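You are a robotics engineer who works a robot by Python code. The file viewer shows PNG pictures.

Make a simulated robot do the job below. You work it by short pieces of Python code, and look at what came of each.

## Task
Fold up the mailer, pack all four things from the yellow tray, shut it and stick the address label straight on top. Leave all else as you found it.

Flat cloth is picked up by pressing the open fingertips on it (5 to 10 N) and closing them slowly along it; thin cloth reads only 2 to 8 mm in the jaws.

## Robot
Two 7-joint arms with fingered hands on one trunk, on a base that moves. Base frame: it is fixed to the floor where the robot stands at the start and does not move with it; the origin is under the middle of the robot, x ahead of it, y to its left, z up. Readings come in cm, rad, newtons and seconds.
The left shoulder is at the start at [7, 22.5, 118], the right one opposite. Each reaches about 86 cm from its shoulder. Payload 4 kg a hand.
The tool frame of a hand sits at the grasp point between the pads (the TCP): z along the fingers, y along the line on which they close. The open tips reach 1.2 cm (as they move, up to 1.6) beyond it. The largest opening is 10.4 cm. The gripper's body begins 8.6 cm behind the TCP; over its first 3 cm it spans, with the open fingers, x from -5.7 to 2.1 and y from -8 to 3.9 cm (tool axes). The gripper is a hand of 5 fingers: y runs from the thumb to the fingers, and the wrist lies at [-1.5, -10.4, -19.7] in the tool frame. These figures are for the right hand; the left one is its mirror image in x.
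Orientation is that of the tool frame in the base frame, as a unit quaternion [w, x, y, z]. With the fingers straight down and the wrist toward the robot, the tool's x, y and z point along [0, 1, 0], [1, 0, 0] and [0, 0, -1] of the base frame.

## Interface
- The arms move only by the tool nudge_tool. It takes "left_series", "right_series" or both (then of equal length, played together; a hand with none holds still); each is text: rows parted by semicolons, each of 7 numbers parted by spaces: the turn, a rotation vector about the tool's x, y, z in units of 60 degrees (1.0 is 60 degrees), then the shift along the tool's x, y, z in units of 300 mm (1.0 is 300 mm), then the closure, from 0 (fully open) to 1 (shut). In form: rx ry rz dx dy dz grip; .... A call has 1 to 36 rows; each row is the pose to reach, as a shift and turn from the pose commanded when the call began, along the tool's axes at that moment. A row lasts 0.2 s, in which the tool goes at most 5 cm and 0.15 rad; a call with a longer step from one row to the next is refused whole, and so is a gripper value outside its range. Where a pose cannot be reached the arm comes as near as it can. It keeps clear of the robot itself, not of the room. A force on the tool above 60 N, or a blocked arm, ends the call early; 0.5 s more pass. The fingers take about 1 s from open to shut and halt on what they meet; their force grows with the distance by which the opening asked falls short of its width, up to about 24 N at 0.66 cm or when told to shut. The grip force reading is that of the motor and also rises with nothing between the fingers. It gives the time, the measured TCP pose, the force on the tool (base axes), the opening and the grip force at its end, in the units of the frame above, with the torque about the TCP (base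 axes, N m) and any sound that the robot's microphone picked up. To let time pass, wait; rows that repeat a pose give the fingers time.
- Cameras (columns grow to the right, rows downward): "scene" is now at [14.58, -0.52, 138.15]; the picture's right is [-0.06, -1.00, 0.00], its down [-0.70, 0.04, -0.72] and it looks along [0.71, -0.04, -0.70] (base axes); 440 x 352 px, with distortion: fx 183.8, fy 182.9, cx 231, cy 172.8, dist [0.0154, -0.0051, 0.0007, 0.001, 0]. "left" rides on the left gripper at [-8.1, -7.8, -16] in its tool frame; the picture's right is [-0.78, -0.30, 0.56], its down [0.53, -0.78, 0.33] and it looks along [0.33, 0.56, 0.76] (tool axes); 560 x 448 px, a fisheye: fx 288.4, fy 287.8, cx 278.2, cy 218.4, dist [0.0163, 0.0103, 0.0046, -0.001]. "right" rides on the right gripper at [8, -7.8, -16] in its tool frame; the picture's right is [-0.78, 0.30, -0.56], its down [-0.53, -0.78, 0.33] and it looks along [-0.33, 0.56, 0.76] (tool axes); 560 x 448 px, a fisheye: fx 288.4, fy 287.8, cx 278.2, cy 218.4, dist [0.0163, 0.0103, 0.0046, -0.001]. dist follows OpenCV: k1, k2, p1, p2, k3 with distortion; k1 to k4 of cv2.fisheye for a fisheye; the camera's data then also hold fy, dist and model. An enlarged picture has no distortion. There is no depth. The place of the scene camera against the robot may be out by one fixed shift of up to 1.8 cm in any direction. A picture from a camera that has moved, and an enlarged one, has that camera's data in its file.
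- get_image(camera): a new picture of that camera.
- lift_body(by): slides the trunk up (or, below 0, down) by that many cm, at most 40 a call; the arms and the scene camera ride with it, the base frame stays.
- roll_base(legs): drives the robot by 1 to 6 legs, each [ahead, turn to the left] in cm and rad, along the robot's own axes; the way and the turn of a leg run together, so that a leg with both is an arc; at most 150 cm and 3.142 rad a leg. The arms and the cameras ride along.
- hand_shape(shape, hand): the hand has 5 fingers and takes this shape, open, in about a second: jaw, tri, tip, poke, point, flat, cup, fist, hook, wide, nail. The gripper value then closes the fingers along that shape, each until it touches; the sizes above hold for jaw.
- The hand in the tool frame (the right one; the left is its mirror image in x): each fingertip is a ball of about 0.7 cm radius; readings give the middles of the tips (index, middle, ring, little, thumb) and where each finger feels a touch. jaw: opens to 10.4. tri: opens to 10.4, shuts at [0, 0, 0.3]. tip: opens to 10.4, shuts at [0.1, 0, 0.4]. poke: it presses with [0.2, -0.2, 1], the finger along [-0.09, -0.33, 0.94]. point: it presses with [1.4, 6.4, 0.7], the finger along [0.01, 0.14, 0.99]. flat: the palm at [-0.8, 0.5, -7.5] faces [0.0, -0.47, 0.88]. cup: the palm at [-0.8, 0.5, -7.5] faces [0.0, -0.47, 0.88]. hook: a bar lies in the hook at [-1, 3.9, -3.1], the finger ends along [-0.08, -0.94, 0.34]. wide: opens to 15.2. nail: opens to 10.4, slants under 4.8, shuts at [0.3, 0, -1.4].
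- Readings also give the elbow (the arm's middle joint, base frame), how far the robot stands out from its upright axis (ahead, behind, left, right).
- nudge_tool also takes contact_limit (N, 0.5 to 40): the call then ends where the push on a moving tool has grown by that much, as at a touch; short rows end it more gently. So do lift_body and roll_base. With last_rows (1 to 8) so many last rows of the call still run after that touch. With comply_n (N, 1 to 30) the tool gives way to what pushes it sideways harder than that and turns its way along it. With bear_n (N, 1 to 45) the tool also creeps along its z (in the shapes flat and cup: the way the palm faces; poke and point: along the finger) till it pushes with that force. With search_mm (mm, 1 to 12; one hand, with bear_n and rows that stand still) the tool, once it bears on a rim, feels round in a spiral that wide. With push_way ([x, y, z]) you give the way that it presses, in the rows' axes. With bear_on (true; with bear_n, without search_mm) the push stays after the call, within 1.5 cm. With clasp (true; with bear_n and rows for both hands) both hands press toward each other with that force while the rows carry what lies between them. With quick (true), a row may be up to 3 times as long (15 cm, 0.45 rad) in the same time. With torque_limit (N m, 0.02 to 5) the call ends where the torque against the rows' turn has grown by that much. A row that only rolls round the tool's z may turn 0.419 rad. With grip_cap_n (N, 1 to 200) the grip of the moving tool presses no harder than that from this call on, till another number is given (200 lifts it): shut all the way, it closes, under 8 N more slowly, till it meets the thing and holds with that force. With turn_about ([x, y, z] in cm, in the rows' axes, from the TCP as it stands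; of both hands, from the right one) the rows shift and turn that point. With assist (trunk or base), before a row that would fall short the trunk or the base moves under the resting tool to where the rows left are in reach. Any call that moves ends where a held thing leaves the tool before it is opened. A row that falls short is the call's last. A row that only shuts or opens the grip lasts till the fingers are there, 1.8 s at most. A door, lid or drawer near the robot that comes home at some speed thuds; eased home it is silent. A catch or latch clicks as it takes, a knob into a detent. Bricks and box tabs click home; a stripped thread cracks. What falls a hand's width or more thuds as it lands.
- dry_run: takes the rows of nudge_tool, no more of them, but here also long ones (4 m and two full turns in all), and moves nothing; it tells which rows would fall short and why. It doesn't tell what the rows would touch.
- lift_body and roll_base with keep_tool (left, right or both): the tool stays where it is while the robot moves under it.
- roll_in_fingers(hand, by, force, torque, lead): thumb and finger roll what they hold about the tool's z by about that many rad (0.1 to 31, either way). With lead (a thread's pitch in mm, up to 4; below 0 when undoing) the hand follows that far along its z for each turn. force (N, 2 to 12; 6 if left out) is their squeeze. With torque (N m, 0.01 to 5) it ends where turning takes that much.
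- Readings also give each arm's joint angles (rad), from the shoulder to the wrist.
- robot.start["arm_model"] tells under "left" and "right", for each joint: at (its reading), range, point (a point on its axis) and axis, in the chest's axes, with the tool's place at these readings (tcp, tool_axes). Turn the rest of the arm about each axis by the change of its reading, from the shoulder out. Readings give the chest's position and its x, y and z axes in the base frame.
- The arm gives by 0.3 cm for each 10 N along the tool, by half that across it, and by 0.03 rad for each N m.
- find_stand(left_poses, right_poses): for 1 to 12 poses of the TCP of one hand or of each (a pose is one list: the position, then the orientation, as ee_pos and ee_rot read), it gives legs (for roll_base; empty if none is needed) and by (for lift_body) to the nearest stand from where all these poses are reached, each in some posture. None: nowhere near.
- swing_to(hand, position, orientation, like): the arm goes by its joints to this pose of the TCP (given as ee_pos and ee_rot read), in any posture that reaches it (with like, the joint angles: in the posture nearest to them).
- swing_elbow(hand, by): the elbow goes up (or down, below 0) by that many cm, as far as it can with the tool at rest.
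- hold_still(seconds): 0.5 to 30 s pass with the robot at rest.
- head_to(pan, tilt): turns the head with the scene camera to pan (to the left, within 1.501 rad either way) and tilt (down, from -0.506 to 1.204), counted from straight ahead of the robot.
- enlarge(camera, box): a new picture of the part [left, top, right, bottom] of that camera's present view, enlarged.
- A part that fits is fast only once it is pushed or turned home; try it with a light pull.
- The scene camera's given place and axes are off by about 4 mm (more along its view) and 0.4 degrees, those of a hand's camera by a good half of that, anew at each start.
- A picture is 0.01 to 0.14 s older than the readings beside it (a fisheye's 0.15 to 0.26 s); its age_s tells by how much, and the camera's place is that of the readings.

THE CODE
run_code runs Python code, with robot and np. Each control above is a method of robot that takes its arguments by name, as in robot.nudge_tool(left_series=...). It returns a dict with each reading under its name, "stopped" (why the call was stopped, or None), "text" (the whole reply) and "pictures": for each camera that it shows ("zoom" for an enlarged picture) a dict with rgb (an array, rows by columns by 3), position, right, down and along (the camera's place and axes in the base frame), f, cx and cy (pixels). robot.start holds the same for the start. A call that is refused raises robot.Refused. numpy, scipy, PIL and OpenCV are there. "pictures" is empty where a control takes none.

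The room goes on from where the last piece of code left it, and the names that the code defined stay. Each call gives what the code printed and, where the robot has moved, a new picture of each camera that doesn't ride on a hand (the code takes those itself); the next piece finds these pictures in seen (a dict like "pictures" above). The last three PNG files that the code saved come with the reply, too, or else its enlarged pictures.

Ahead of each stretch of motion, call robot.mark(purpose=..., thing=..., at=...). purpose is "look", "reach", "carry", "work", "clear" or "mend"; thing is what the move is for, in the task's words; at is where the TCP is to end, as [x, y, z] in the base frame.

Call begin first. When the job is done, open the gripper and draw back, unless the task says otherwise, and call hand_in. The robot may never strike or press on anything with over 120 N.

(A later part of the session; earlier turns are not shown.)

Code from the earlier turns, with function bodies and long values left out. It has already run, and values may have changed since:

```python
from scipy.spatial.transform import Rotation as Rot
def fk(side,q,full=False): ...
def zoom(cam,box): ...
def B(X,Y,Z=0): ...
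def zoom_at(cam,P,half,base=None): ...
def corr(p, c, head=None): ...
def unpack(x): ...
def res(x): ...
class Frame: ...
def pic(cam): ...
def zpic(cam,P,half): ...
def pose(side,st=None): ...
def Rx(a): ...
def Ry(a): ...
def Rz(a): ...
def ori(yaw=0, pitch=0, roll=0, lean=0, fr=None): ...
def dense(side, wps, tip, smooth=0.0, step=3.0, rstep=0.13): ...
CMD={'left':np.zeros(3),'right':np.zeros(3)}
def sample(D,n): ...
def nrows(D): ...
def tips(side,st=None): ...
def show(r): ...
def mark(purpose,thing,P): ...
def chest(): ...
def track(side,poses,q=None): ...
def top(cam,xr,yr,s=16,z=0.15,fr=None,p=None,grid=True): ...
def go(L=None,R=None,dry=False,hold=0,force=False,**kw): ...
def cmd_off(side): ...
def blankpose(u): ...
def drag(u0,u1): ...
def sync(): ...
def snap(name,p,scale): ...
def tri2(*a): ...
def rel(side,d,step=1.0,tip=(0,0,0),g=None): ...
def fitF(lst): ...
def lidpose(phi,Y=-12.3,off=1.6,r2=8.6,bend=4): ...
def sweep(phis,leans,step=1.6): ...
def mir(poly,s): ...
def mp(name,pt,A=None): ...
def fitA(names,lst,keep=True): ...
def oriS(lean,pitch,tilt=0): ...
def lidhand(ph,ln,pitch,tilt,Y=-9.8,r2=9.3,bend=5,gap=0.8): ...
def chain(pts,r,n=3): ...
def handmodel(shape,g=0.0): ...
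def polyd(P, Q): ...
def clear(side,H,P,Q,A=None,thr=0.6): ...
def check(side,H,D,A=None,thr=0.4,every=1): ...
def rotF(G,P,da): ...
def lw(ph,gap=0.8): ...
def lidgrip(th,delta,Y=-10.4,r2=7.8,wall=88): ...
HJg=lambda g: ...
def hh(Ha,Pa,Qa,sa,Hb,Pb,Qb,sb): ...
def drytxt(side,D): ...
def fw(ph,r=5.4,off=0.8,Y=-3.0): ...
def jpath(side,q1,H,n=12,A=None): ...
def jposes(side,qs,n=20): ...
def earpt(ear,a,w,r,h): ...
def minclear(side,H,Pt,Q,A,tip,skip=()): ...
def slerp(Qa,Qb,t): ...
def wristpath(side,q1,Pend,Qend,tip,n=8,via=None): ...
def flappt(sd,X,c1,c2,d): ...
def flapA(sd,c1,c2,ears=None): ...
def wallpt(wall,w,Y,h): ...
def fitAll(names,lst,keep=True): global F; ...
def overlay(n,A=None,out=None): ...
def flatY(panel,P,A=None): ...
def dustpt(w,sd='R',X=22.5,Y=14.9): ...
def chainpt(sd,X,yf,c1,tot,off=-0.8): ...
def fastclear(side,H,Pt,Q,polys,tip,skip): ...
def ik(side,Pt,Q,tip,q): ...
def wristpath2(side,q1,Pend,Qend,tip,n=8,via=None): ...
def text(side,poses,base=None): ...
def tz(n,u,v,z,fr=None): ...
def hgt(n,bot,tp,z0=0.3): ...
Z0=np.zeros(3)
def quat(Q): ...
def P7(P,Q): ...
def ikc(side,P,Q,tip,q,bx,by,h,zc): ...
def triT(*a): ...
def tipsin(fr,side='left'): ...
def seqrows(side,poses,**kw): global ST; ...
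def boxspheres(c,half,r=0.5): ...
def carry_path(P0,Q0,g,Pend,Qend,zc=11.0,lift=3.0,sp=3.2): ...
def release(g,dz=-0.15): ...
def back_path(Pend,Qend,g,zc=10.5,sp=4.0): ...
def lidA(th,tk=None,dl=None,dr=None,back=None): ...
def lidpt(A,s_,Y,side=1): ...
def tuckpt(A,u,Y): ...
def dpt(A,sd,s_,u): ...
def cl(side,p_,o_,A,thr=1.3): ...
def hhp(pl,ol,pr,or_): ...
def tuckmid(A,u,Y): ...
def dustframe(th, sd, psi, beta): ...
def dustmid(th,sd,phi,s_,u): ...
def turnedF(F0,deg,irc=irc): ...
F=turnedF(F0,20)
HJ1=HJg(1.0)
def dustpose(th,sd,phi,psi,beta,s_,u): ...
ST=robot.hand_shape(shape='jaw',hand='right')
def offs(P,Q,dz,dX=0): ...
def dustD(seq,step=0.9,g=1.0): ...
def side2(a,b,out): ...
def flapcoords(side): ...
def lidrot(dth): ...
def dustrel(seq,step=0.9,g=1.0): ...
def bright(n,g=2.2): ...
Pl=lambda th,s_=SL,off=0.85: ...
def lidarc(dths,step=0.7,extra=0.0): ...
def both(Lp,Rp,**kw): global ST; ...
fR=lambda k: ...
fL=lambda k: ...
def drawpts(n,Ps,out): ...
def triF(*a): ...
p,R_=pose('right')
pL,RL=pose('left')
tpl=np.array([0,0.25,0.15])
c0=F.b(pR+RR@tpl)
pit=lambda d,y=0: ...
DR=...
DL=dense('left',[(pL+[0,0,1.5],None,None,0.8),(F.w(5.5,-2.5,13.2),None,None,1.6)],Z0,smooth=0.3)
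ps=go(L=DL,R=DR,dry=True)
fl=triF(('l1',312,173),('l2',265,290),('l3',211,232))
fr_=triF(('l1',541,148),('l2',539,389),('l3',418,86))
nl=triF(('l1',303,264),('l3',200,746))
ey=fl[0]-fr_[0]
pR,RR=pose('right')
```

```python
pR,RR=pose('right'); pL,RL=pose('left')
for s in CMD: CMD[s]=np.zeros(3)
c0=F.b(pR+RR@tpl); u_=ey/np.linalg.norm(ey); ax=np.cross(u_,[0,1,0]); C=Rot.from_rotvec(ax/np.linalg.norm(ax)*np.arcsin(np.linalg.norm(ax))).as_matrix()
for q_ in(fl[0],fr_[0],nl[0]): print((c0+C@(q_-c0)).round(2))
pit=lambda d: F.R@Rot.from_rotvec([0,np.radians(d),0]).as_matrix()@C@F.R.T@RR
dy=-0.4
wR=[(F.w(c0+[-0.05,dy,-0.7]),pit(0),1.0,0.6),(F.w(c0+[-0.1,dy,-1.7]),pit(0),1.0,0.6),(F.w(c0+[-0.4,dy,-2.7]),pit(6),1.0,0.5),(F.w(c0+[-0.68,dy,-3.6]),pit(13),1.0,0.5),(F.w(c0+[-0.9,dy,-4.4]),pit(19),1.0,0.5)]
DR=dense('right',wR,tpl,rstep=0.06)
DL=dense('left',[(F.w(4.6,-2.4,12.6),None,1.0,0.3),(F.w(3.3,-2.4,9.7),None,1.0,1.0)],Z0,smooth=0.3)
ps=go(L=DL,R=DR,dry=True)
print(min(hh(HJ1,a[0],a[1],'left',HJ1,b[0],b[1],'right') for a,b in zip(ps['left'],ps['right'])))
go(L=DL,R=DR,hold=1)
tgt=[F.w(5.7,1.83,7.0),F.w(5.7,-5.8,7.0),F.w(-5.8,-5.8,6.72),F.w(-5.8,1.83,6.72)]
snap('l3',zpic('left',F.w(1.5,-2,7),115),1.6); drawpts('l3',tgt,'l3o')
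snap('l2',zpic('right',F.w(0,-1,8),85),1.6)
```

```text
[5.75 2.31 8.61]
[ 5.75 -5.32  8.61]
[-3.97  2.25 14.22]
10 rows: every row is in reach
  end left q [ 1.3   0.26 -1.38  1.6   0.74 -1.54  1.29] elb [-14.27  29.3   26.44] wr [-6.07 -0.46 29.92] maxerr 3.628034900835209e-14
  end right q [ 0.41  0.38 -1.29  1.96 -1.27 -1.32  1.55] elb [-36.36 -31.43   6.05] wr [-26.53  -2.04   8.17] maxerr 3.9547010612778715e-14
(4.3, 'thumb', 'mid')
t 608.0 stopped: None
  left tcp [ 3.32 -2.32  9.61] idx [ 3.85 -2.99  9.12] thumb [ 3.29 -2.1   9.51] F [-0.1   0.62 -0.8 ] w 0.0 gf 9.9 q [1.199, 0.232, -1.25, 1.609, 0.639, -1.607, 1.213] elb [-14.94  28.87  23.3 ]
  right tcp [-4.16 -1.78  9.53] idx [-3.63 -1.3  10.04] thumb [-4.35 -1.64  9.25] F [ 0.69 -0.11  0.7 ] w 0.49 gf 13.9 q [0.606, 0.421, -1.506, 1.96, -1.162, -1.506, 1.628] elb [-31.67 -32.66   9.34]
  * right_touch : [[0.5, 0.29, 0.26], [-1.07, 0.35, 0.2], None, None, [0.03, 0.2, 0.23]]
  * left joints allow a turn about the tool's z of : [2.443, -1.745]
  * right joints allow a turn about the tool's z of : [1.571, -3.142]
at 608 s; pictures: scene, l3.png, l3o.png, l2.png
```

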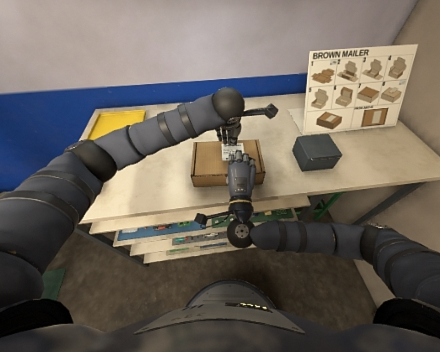

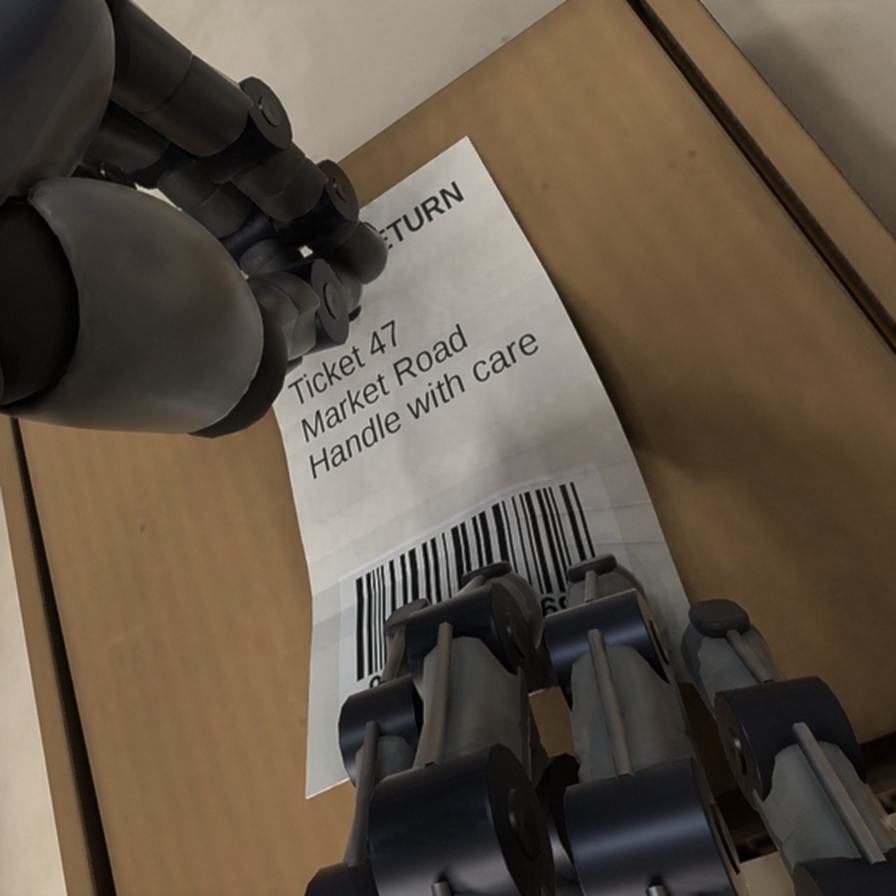

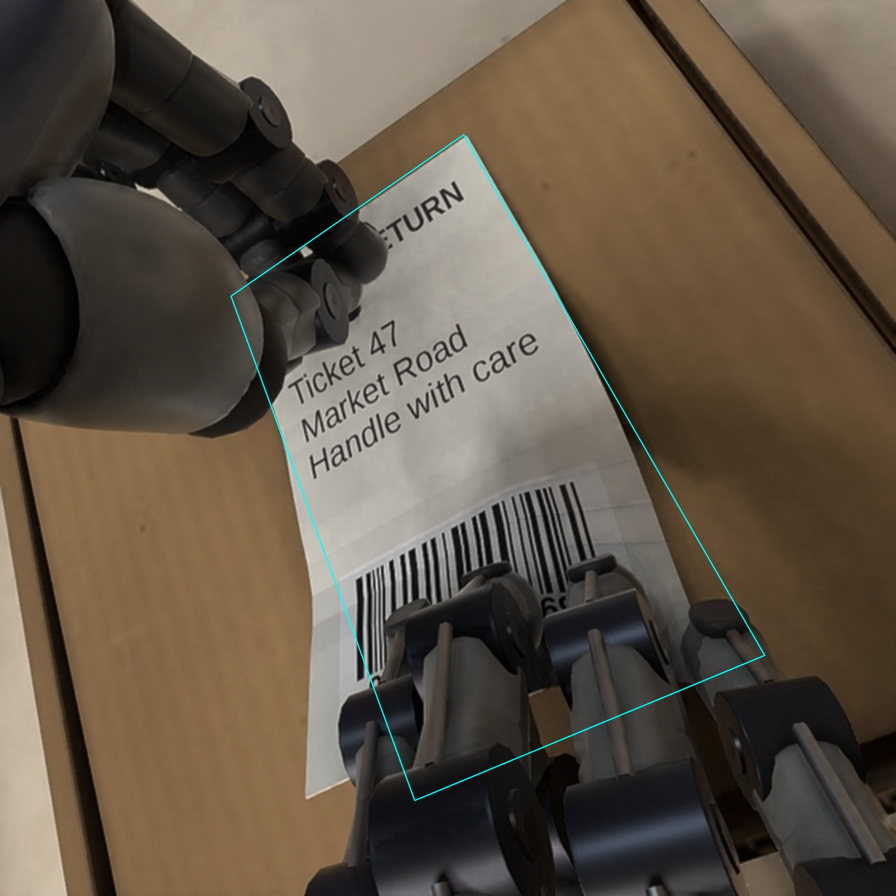

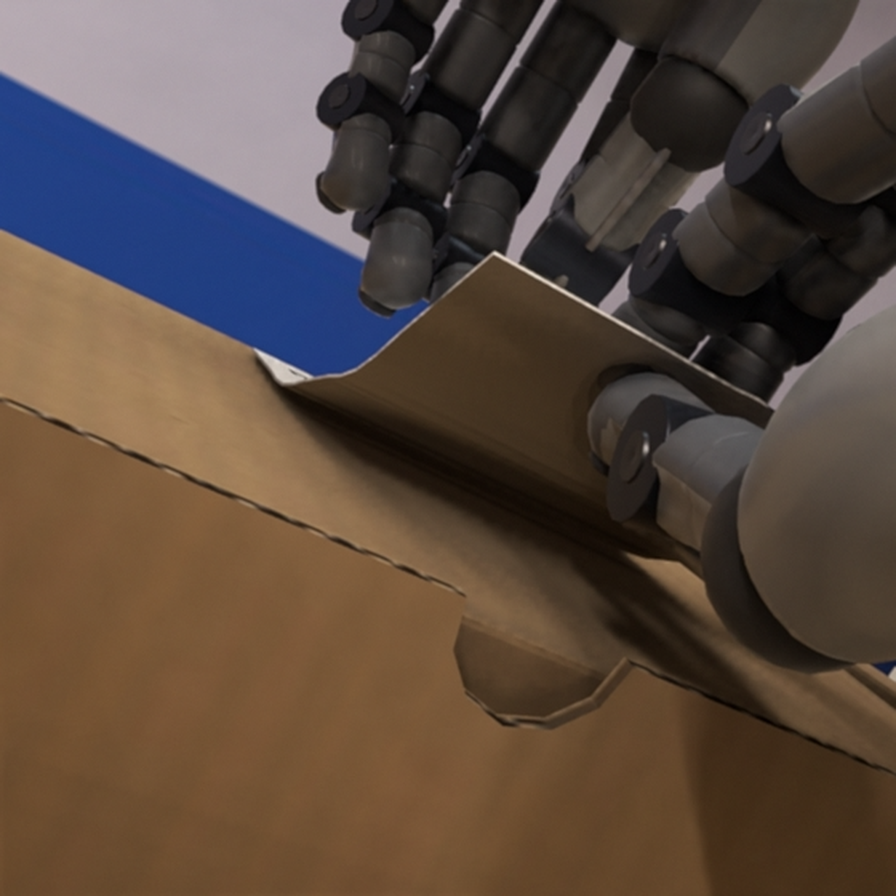

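```python
for s in CMD: CMD[s]=np.zeros(3)
p,R_=pose('left')
mark('work','press the address label on',p+[0,0,-1.4])
go(L=dense('left',[(p+[0,0,-0.9],None,None,0.6),(p+[0,0,-1.8],None,None,0.25)],Z0),contact_limit=12,hold=2)
p,R_=pose('right'); CMD['right']=np.zeros(3)
mark('clear','address label',p+R_@np.array([0,1.2,-4.5]))
rows=[(0.15,0.8),(0.7,0.7),(1.2,0.7),(1.2,0.7),(1.2,0.7),(1.2,0.7)]
seqrows('right',[(p+R_@np.array([0,y,0]),R_,g) for y,g in rows])
print(np.array(ST['right_fingertips']))
snap('l3',zpic('left',F.w(1.5,-2,7),115),1.6); drawpts('l3',tgt,'l3o')
snap('l2',zpic('right',F.w(0,-1,8),85),1.6)
```

```text
t 610.1 stopped: None
  left tcp [ 3.21 -2.34  8.2 ] idx [ 3.53 -3.    7.82] thumb [ 3.19 -2.12  8.1 ] F [-0.92 -0.66  5.7 ] w 0.0 gf 9.8 q [1.175, 0.232, -1.262, 1.599, 0.616, -1.58, 1.216] elb [-15.33  28.67  22.69]
  right tcp [-4.21 -1.81  9.53] idx [-3.6  -1.16 10.1 ] thumb [-4.21 -1.66  9.18] F [ 0.41  0.04 -0.1 ] w 0.52 gf 13.4 q [0.606, 0.422, -1.508, 1.96, -1.164, -1.506, 1.63] elb [-31.67 -32.66   9.34]
  * left_mean force : [-0.63, -0.27, 5.09]
  * right_mean force : [0.19, 0.05, 0.04]
  * right_touch : [[0.55, 0.27, 0.15], [-1.09, 0.36, 0.14], None, None, [0.09, 0.18, 0.2]]
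  * left joints allow a turn about the tool's z of : [2.443, -1.745]
t 612.5 stopped: None
  left tcp [ 3.21 -2.34  8.2 ] idx [ 3.53 -3.    7.82] thumb [ 3.19 -2.12  8.1 ] F [-1.03 -0.75  5.1 ] w 0.0 gf 10.2 q [1.175, 0.232, -1.262, 1.599, 0.616, -1.58, 1.216] elb [-15.43  28.8   22.91]
  right tcp [-3.64 -1.85 10.6 ] idx [-2.32 -1.44 12.56] thumb [-4.31 -1.68  8.4 ] F [ 0.4  -0.67 -1.5 ] w 3.01 gf 0.0 q [0.62, 0.419, -1.487, 1.976, -1.141, -1.496, 1.604] elb [-31.11 -32.78   9.82]
  * left_mean force : [-0.44, -0.48, 5.05]
  * right_mean force : [-0.42, -0.79, -0.06]
  * right_touch : [None, None, None, None, [0.14, -1.59, 0.6]]
  * right joints allow a turn about the tool's z of : [1.396, -3.142]
[[ 0.57  2.3   0.39]
 [-1.13  2.17  0.35]
 [-2.73  2.32 -0.03]
 [-4.26  2.46 -1.21]
 [ 0.02 -2.29  0.29]]
at 613 s; pictures: scene, l3.png, l3o.png, l2.png
```

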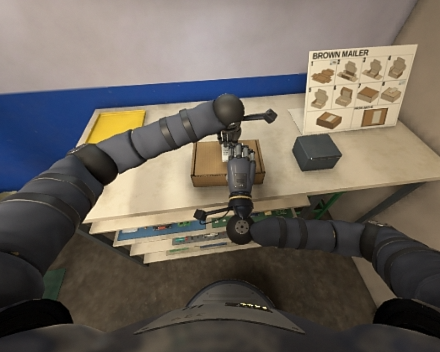

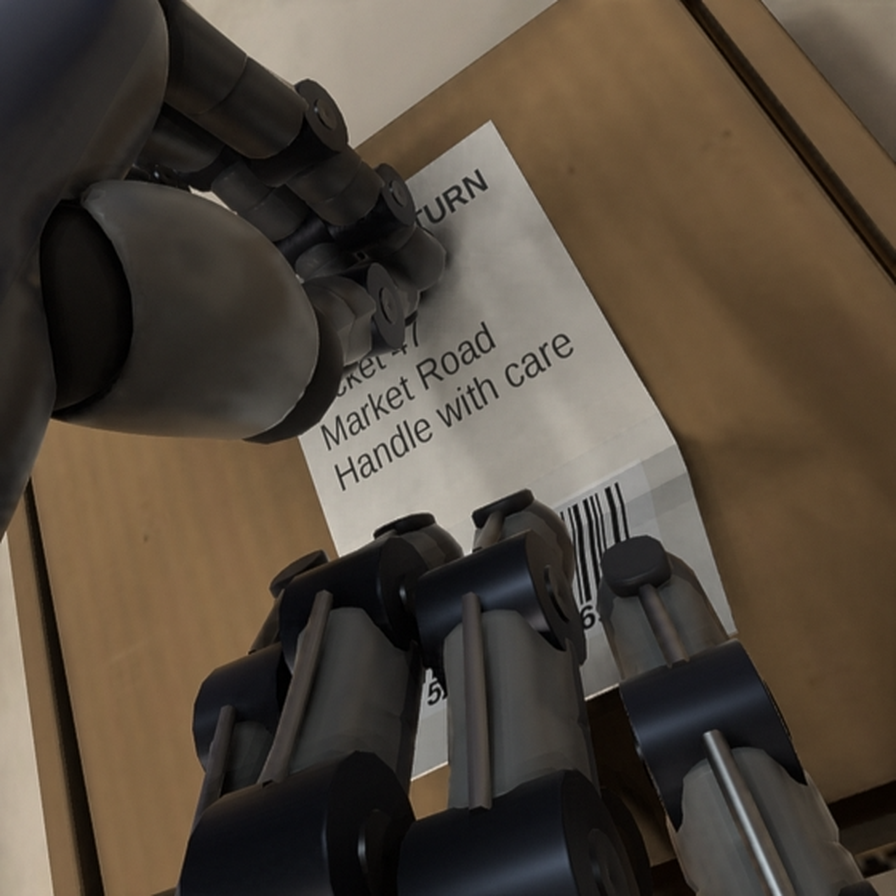

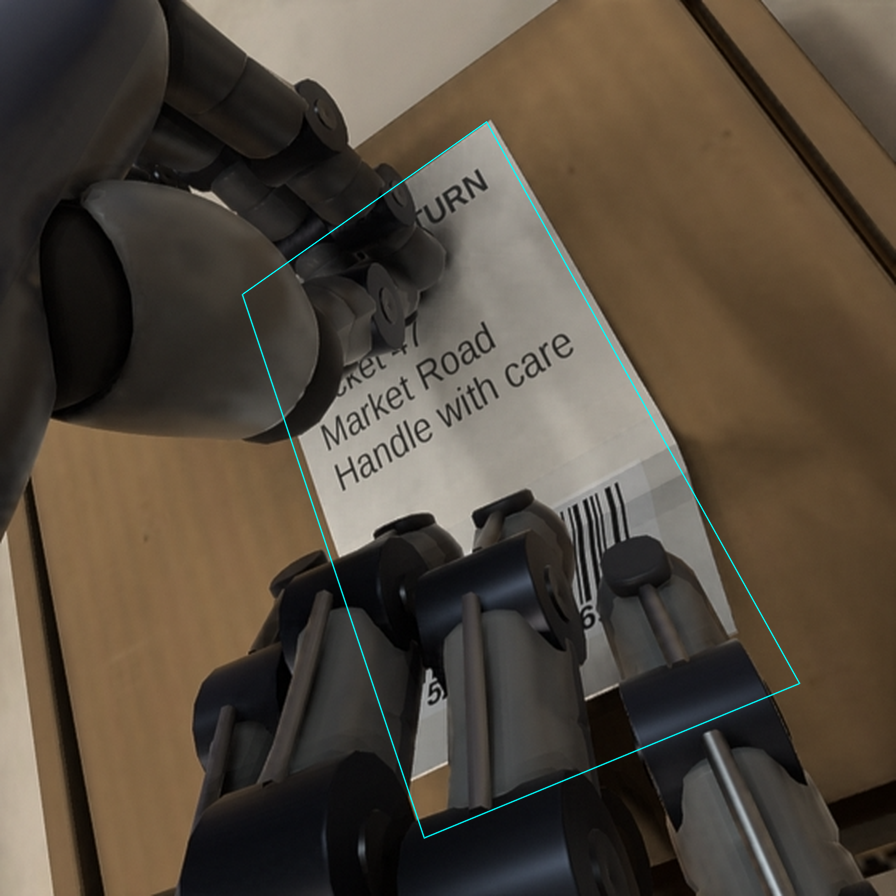

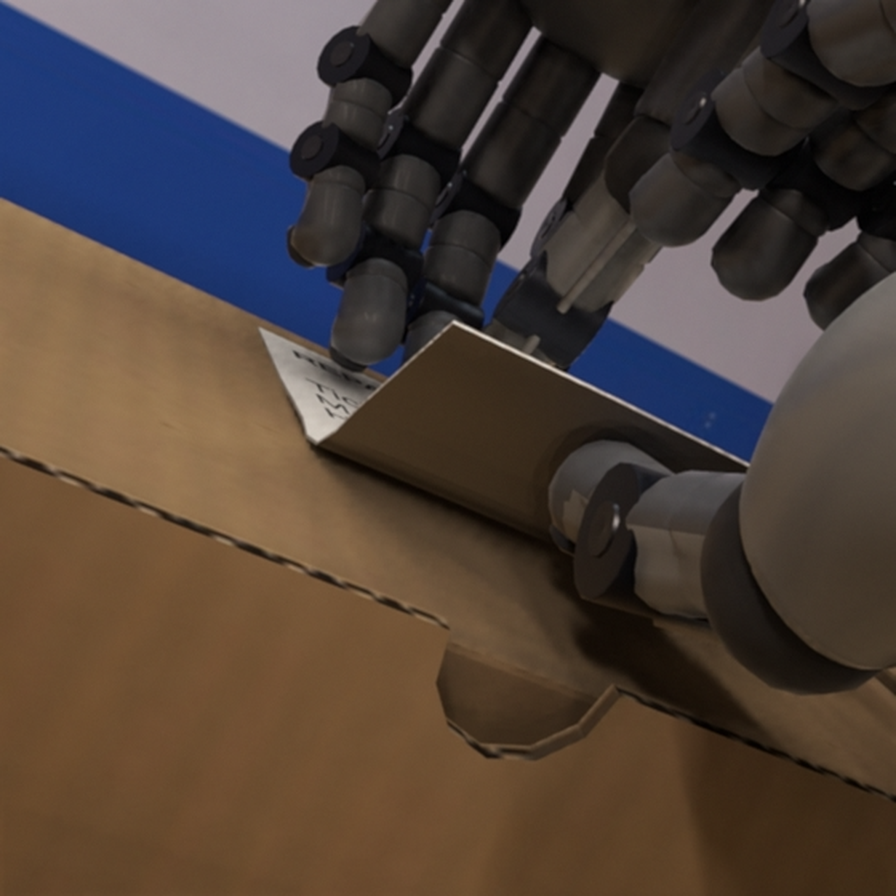

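```python
p,R_=pose('right'); CMD['right']=np.zeros(3)
D=dense('right',[(p+F.R@np.array([-2.6,0,0.6]),None,None,0.4),(p+F.R@np.array([-4.2,0,1.4]),None,None,0.8)],Z0)
go(R=D,contact_limit=3.5)
snap('l3',zpic('left',F.w(0.5,-2,7),125),1.6); drawpts('l3',tgt,'l3o')
snap('l2',zpic('right',F.w(0,-1,8),75),1.6)
```

```text
t 613.7 stopped: stopped in row 3 (right hand): the force on the tool changed by as much as was asked; the commanded pose now lies on the row's line, as far along as the tool got
  left tcp [ 3.24 -2.34  8.23] idx [ 3.67 -2.95  7.77] thumb [ 3.22 -2.11  8.13] F [ 0.08 -0.11  0.8 ] w 0.0 gf 9.9 q [1.175, 0.232, -1.26, 1.599, 0.616, -1.58, 1.216] elb [-15.43  28.8   22.91]
  right tcp [-3.87 -1.77 10.52] idx [-2.54 -1.36 12.48] thumb [-4.54 -1.61  8.32] F [ 0.62  0.1  -0.1 ] w 3.14 gf 0.2 q [0.613, 0.421, -1.487, 1.981, -1.147, -1.497, 1.6] elb [-31.23 -32.84   9.42]
  * right joints allow a turn about the tool's z of : [1.396, -3.142]
  * stopped in row 3 (right hand) : the force on the tool changed by as much as was asked; the commanded pose now lies on the row's line, as far along as the tool got
at 614 s; pictures: scene, l3.png, l3o.png, l2.png
```

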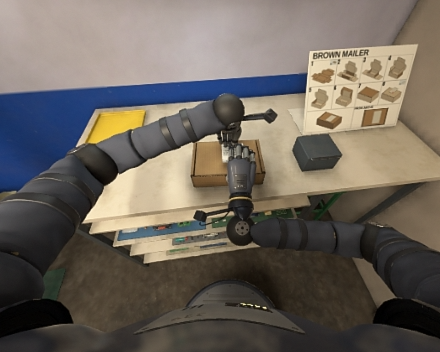

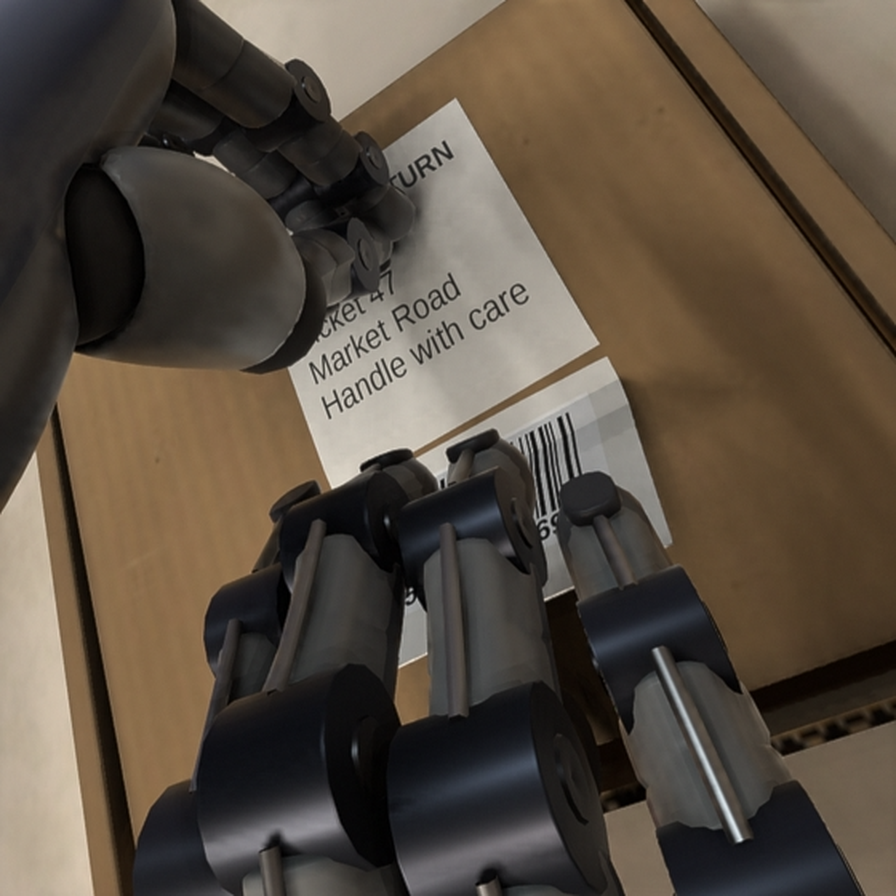

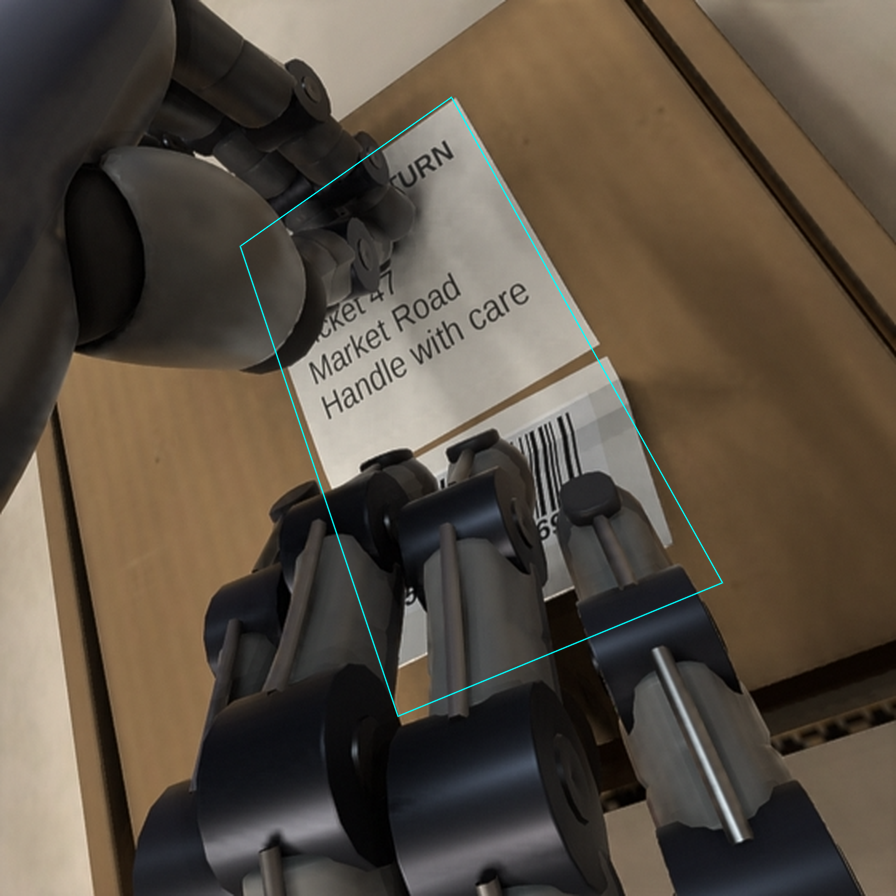

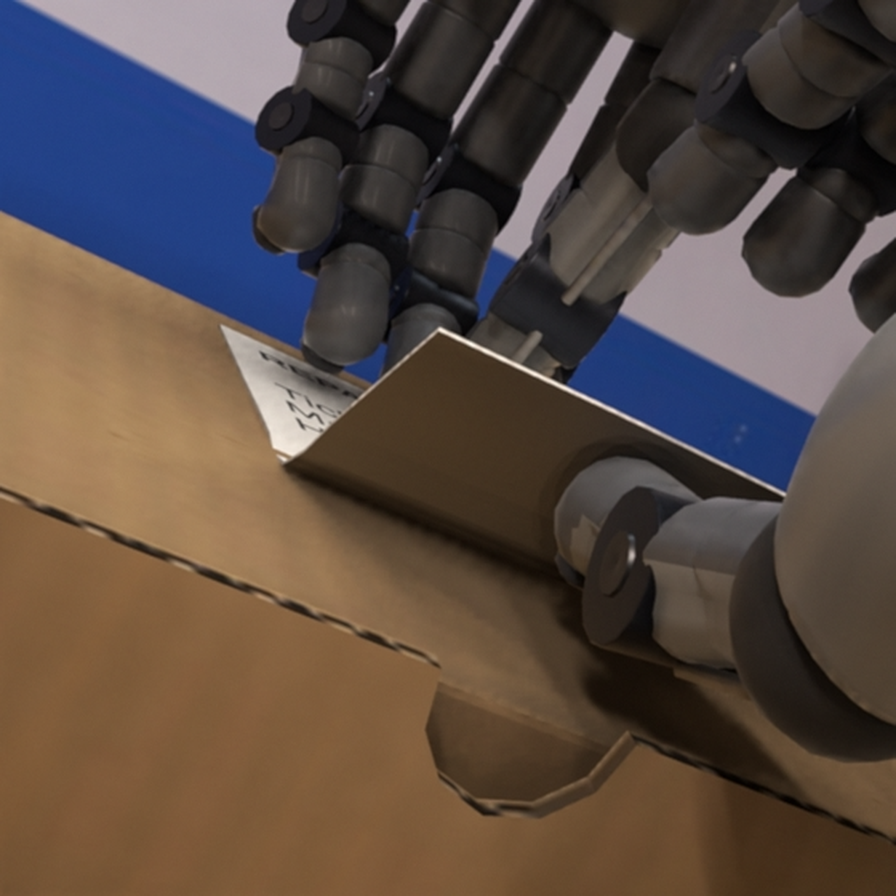

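```python
print(ST['text'][-900:])
snap('l3',zpic('left',F.w(-1.2,-4.6,7),45),1.6)
snap('l2',zpic('right',F.w(-1.5,1.6,7.3),28),1.6)
snap('l1',zpic('scene',F.w(-1,0,7.5),18),2)
```

```text
ot: [0.346, 0.57, 0.617, 0.418]
right_contact_force: [0.6, 0.2, -0.1]
right_wrist_torque: [0.02, 0.0, -0.02]
right_grip_width: 3.14
right_gripper_force: 0.2
right_shape: jaw
right_fingertips: [[0.57, 2.3, 0.39], [-1.13, 2.17, 0.35], [-2.73, 2.32, -0.03], [-4.26, 2.46, -1.21], [0.02, -2.29, 0.29]]
right_joint angles: [0.613, 0.421, -1.487, 1.981, -1.147, -1.497, 1.6]
right_elbow: [37.7, 1.12, 94.42]
right joints allow a turn about the tool's z of: [1.396, -3.142]
trunk travel left (down, up): [-69.2, 24.8]
robot x, y, heading: [9.57, 32.97, 0.096]
stands out: [62.6, 27.0, 35.0, 40.2]
chest position: [9.35, 32.68, 119.69]
chest axes: [[0.995, 0.0999, -0.0002], [-0.0999, 0.995, 0.0], [0.0002, 0.0, 1.0]]
head pan, tilt: [0.0, 0.918]
stopped in row 3 (right hand): the force on the tool changed by as much as was asked; the commanded pose now lies on the row's line, as far along as the tool got
at 614 s; pictures: l3.png, l2.png, l1.png
```

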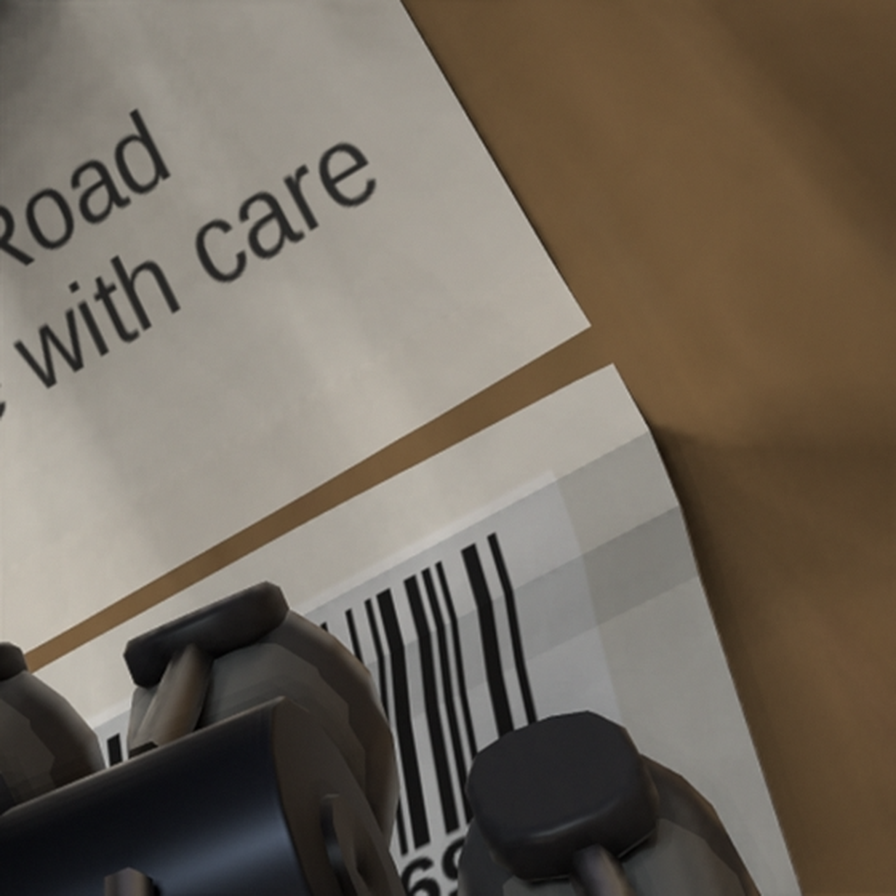

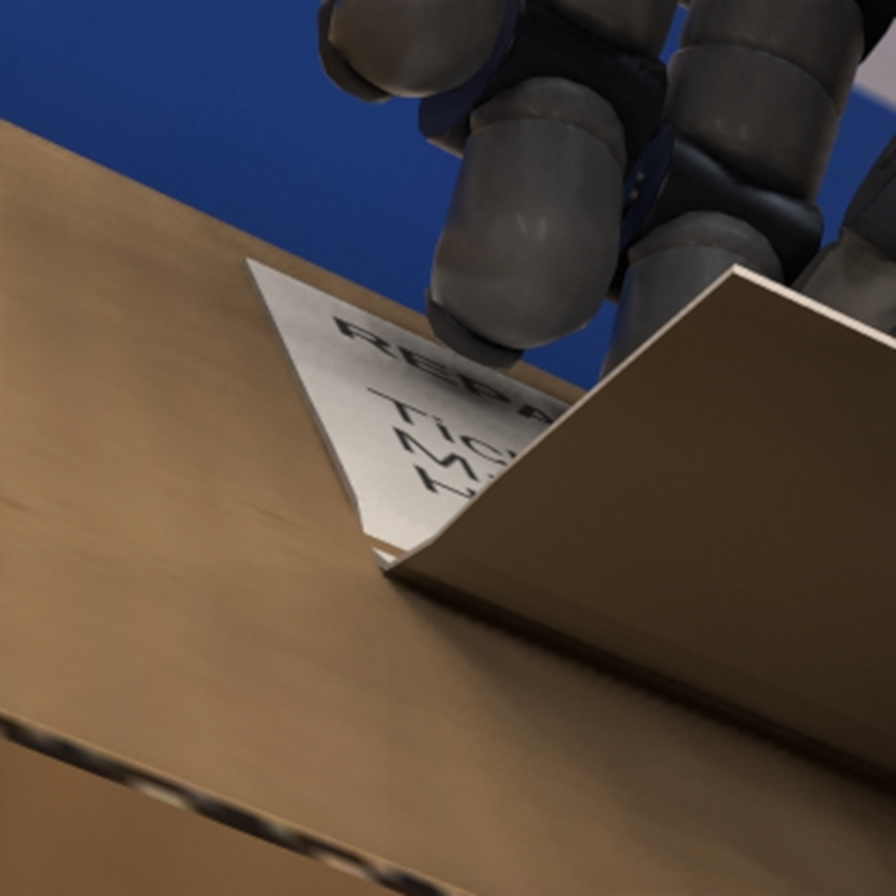

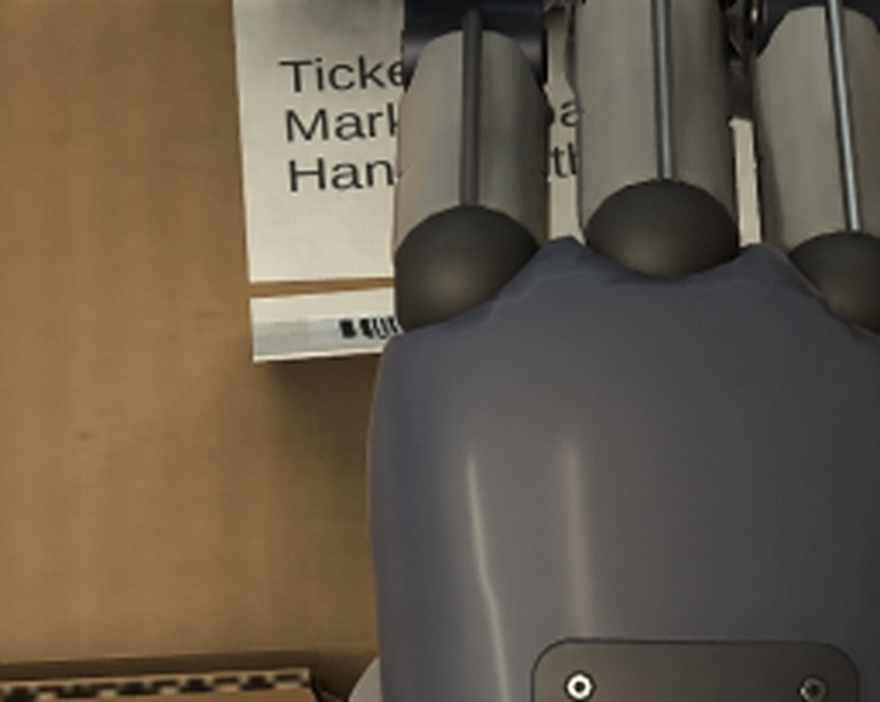

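```python
p,R_=pose('right'); CMD['right']=np.zeros(3)
D=dense('right',[(p+F.R@np.array([-2.4,0,0.5]),None,None,0.4),(p+F.R@np.array([-4.4,0,1.4]),None,None,0.8)],Z0)
go(R=D,contact_limit=6)
snap('l3',zpic('left',F.w(0.5,-2,7),125),1.6); drawpts('l3',tgt,'l3o')
snap('l2',zpic('right',F.w(0,-1,8),75),1.6)
```

```text
t 616.4 stopped: None
  left tcp [ 3.24 -2.33  8.23] idx [ 3.66 -2.94  7.77] thumb [ 3.21 -2.11  8.13] F [ 0.08 -0.11  1.5 ] w 0.0 gf 9.9 q [1.175, 0.232, -1.26, 1.599, 0.616, -1.58, 1.216] elb [-15.43  28.8   22.91]
  right tcp [-8.33 -1.81 12.01] idx [-7.   -1.41 13.97] thumb [-9.   -1.65  9.81] F [-0.13 -0.18  0.  ] w 3.14 gf 0.0 q [0.553, 0.433, -1.515, 2.11, -1.213, -1.562, 1.504] elb [-32.68 -33.18   8.74]
  * right joints allow a turn about the tool's z of : [1.571, -3.84]
at 616 s; pictures: scene, l3.png, l3o.png, l2.png
```

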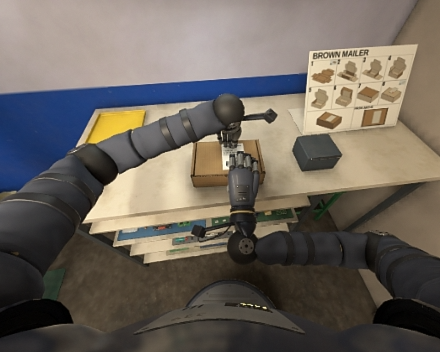

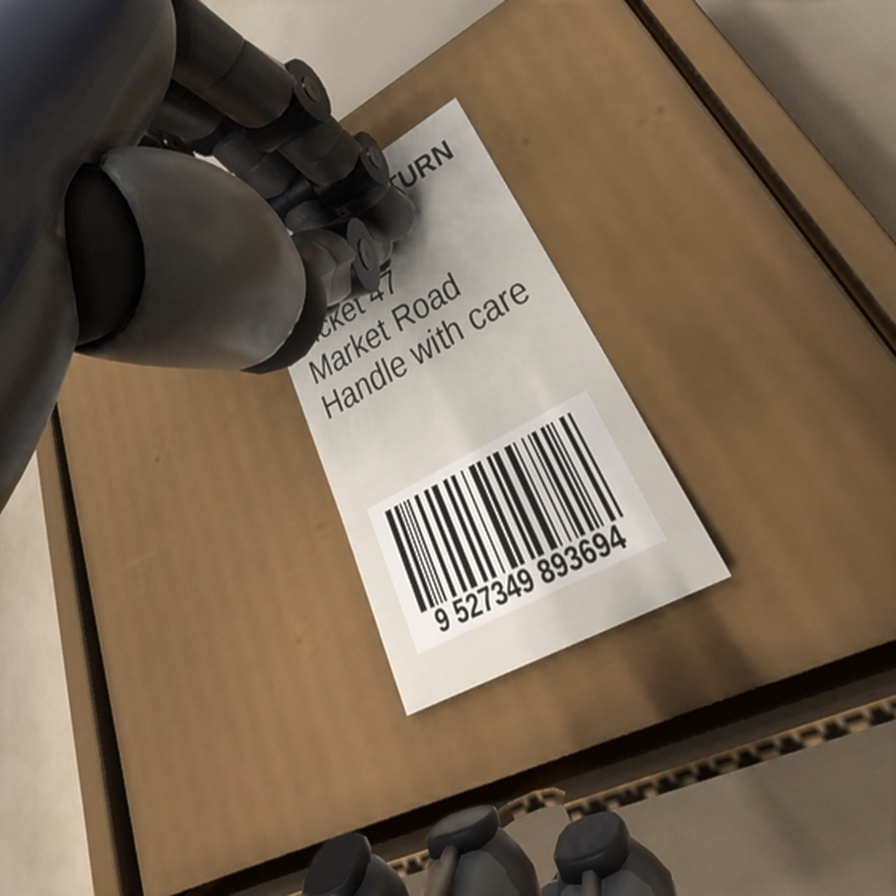

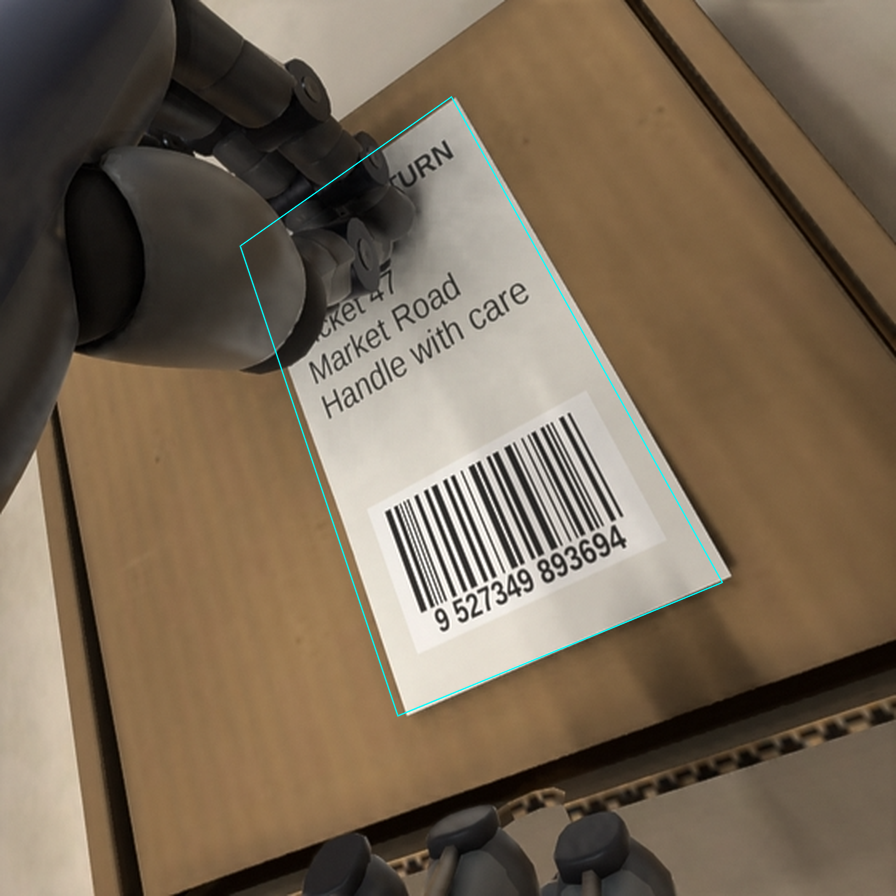

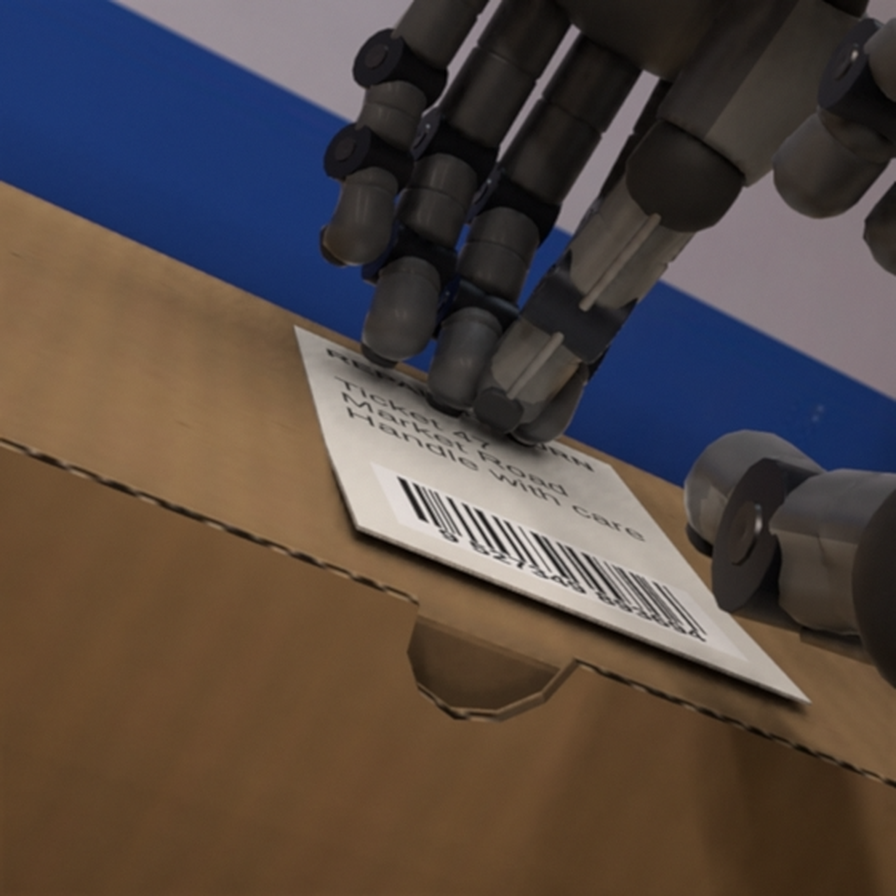

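```python
show(ST)
print(tipsin(F,'left')); print(tipsin(F,'right'))
c=F.w([0,-2,7])
snap('a1',zpic('scene',c,45),1)
snap('a2',pic('left'),2)
snap('a3',pic('right'),2)
print([F.b(t).round(2) for t in tgt])
```

```text
t 616.4 stopped: None
  left tcp [ 3.24 -2.33  8.23] idx [ 3.66 -2.94  7.77] thumb [ 3.21 -2.11  8.13] F [ 0.08 -0.11  1.5 ] w 0.0 gf 9.9 q [1.175, 0.232, -1.26, 1.599, 0.616, -1.58, 1.216] elb [-15.43  28.8   22.91]
  right tcp [-8.33 -1.81 12.01] idx [-7.   -1.41 13.97] thumb [-9.   -1.65  9.81] F [-0.13 -0.18  0.  ] w 3.14 gf 0.0 q [0.553, 0.433, -1.515, 2.11, -1.213, -1.562, 1.504] elb [-32.68 -33.18   8.74]
  * right joints allow a turn about the tool's z of : [1.571, -3.84]
[[ 3.66 -2.94  7.77]
 [ 3.82 -1.29  7.79]
 [ 3.81  0.36  8.2 ]
 [ 3.99  1.93  9.4 ]
 [ 3.21 -2.11  8.13]]
[[-7.   -1.41 13.97]
 [-7.18 -3.09 13.79]
 [-7.55 -4.69 14.  ]
 [-8.65 -6.19 14.54]
 [-9.   -1.65  9.81]]
[array([5.7 , 1.83, 7.  ]), array([ 5.7, -5.8,  7. ]), array([-5.8 , -5.8 ,  6.72]), array([-5.8 ,  1.83,  6.72])]
at 616 s; pictures: a1.png, a2.png, a3.png
```

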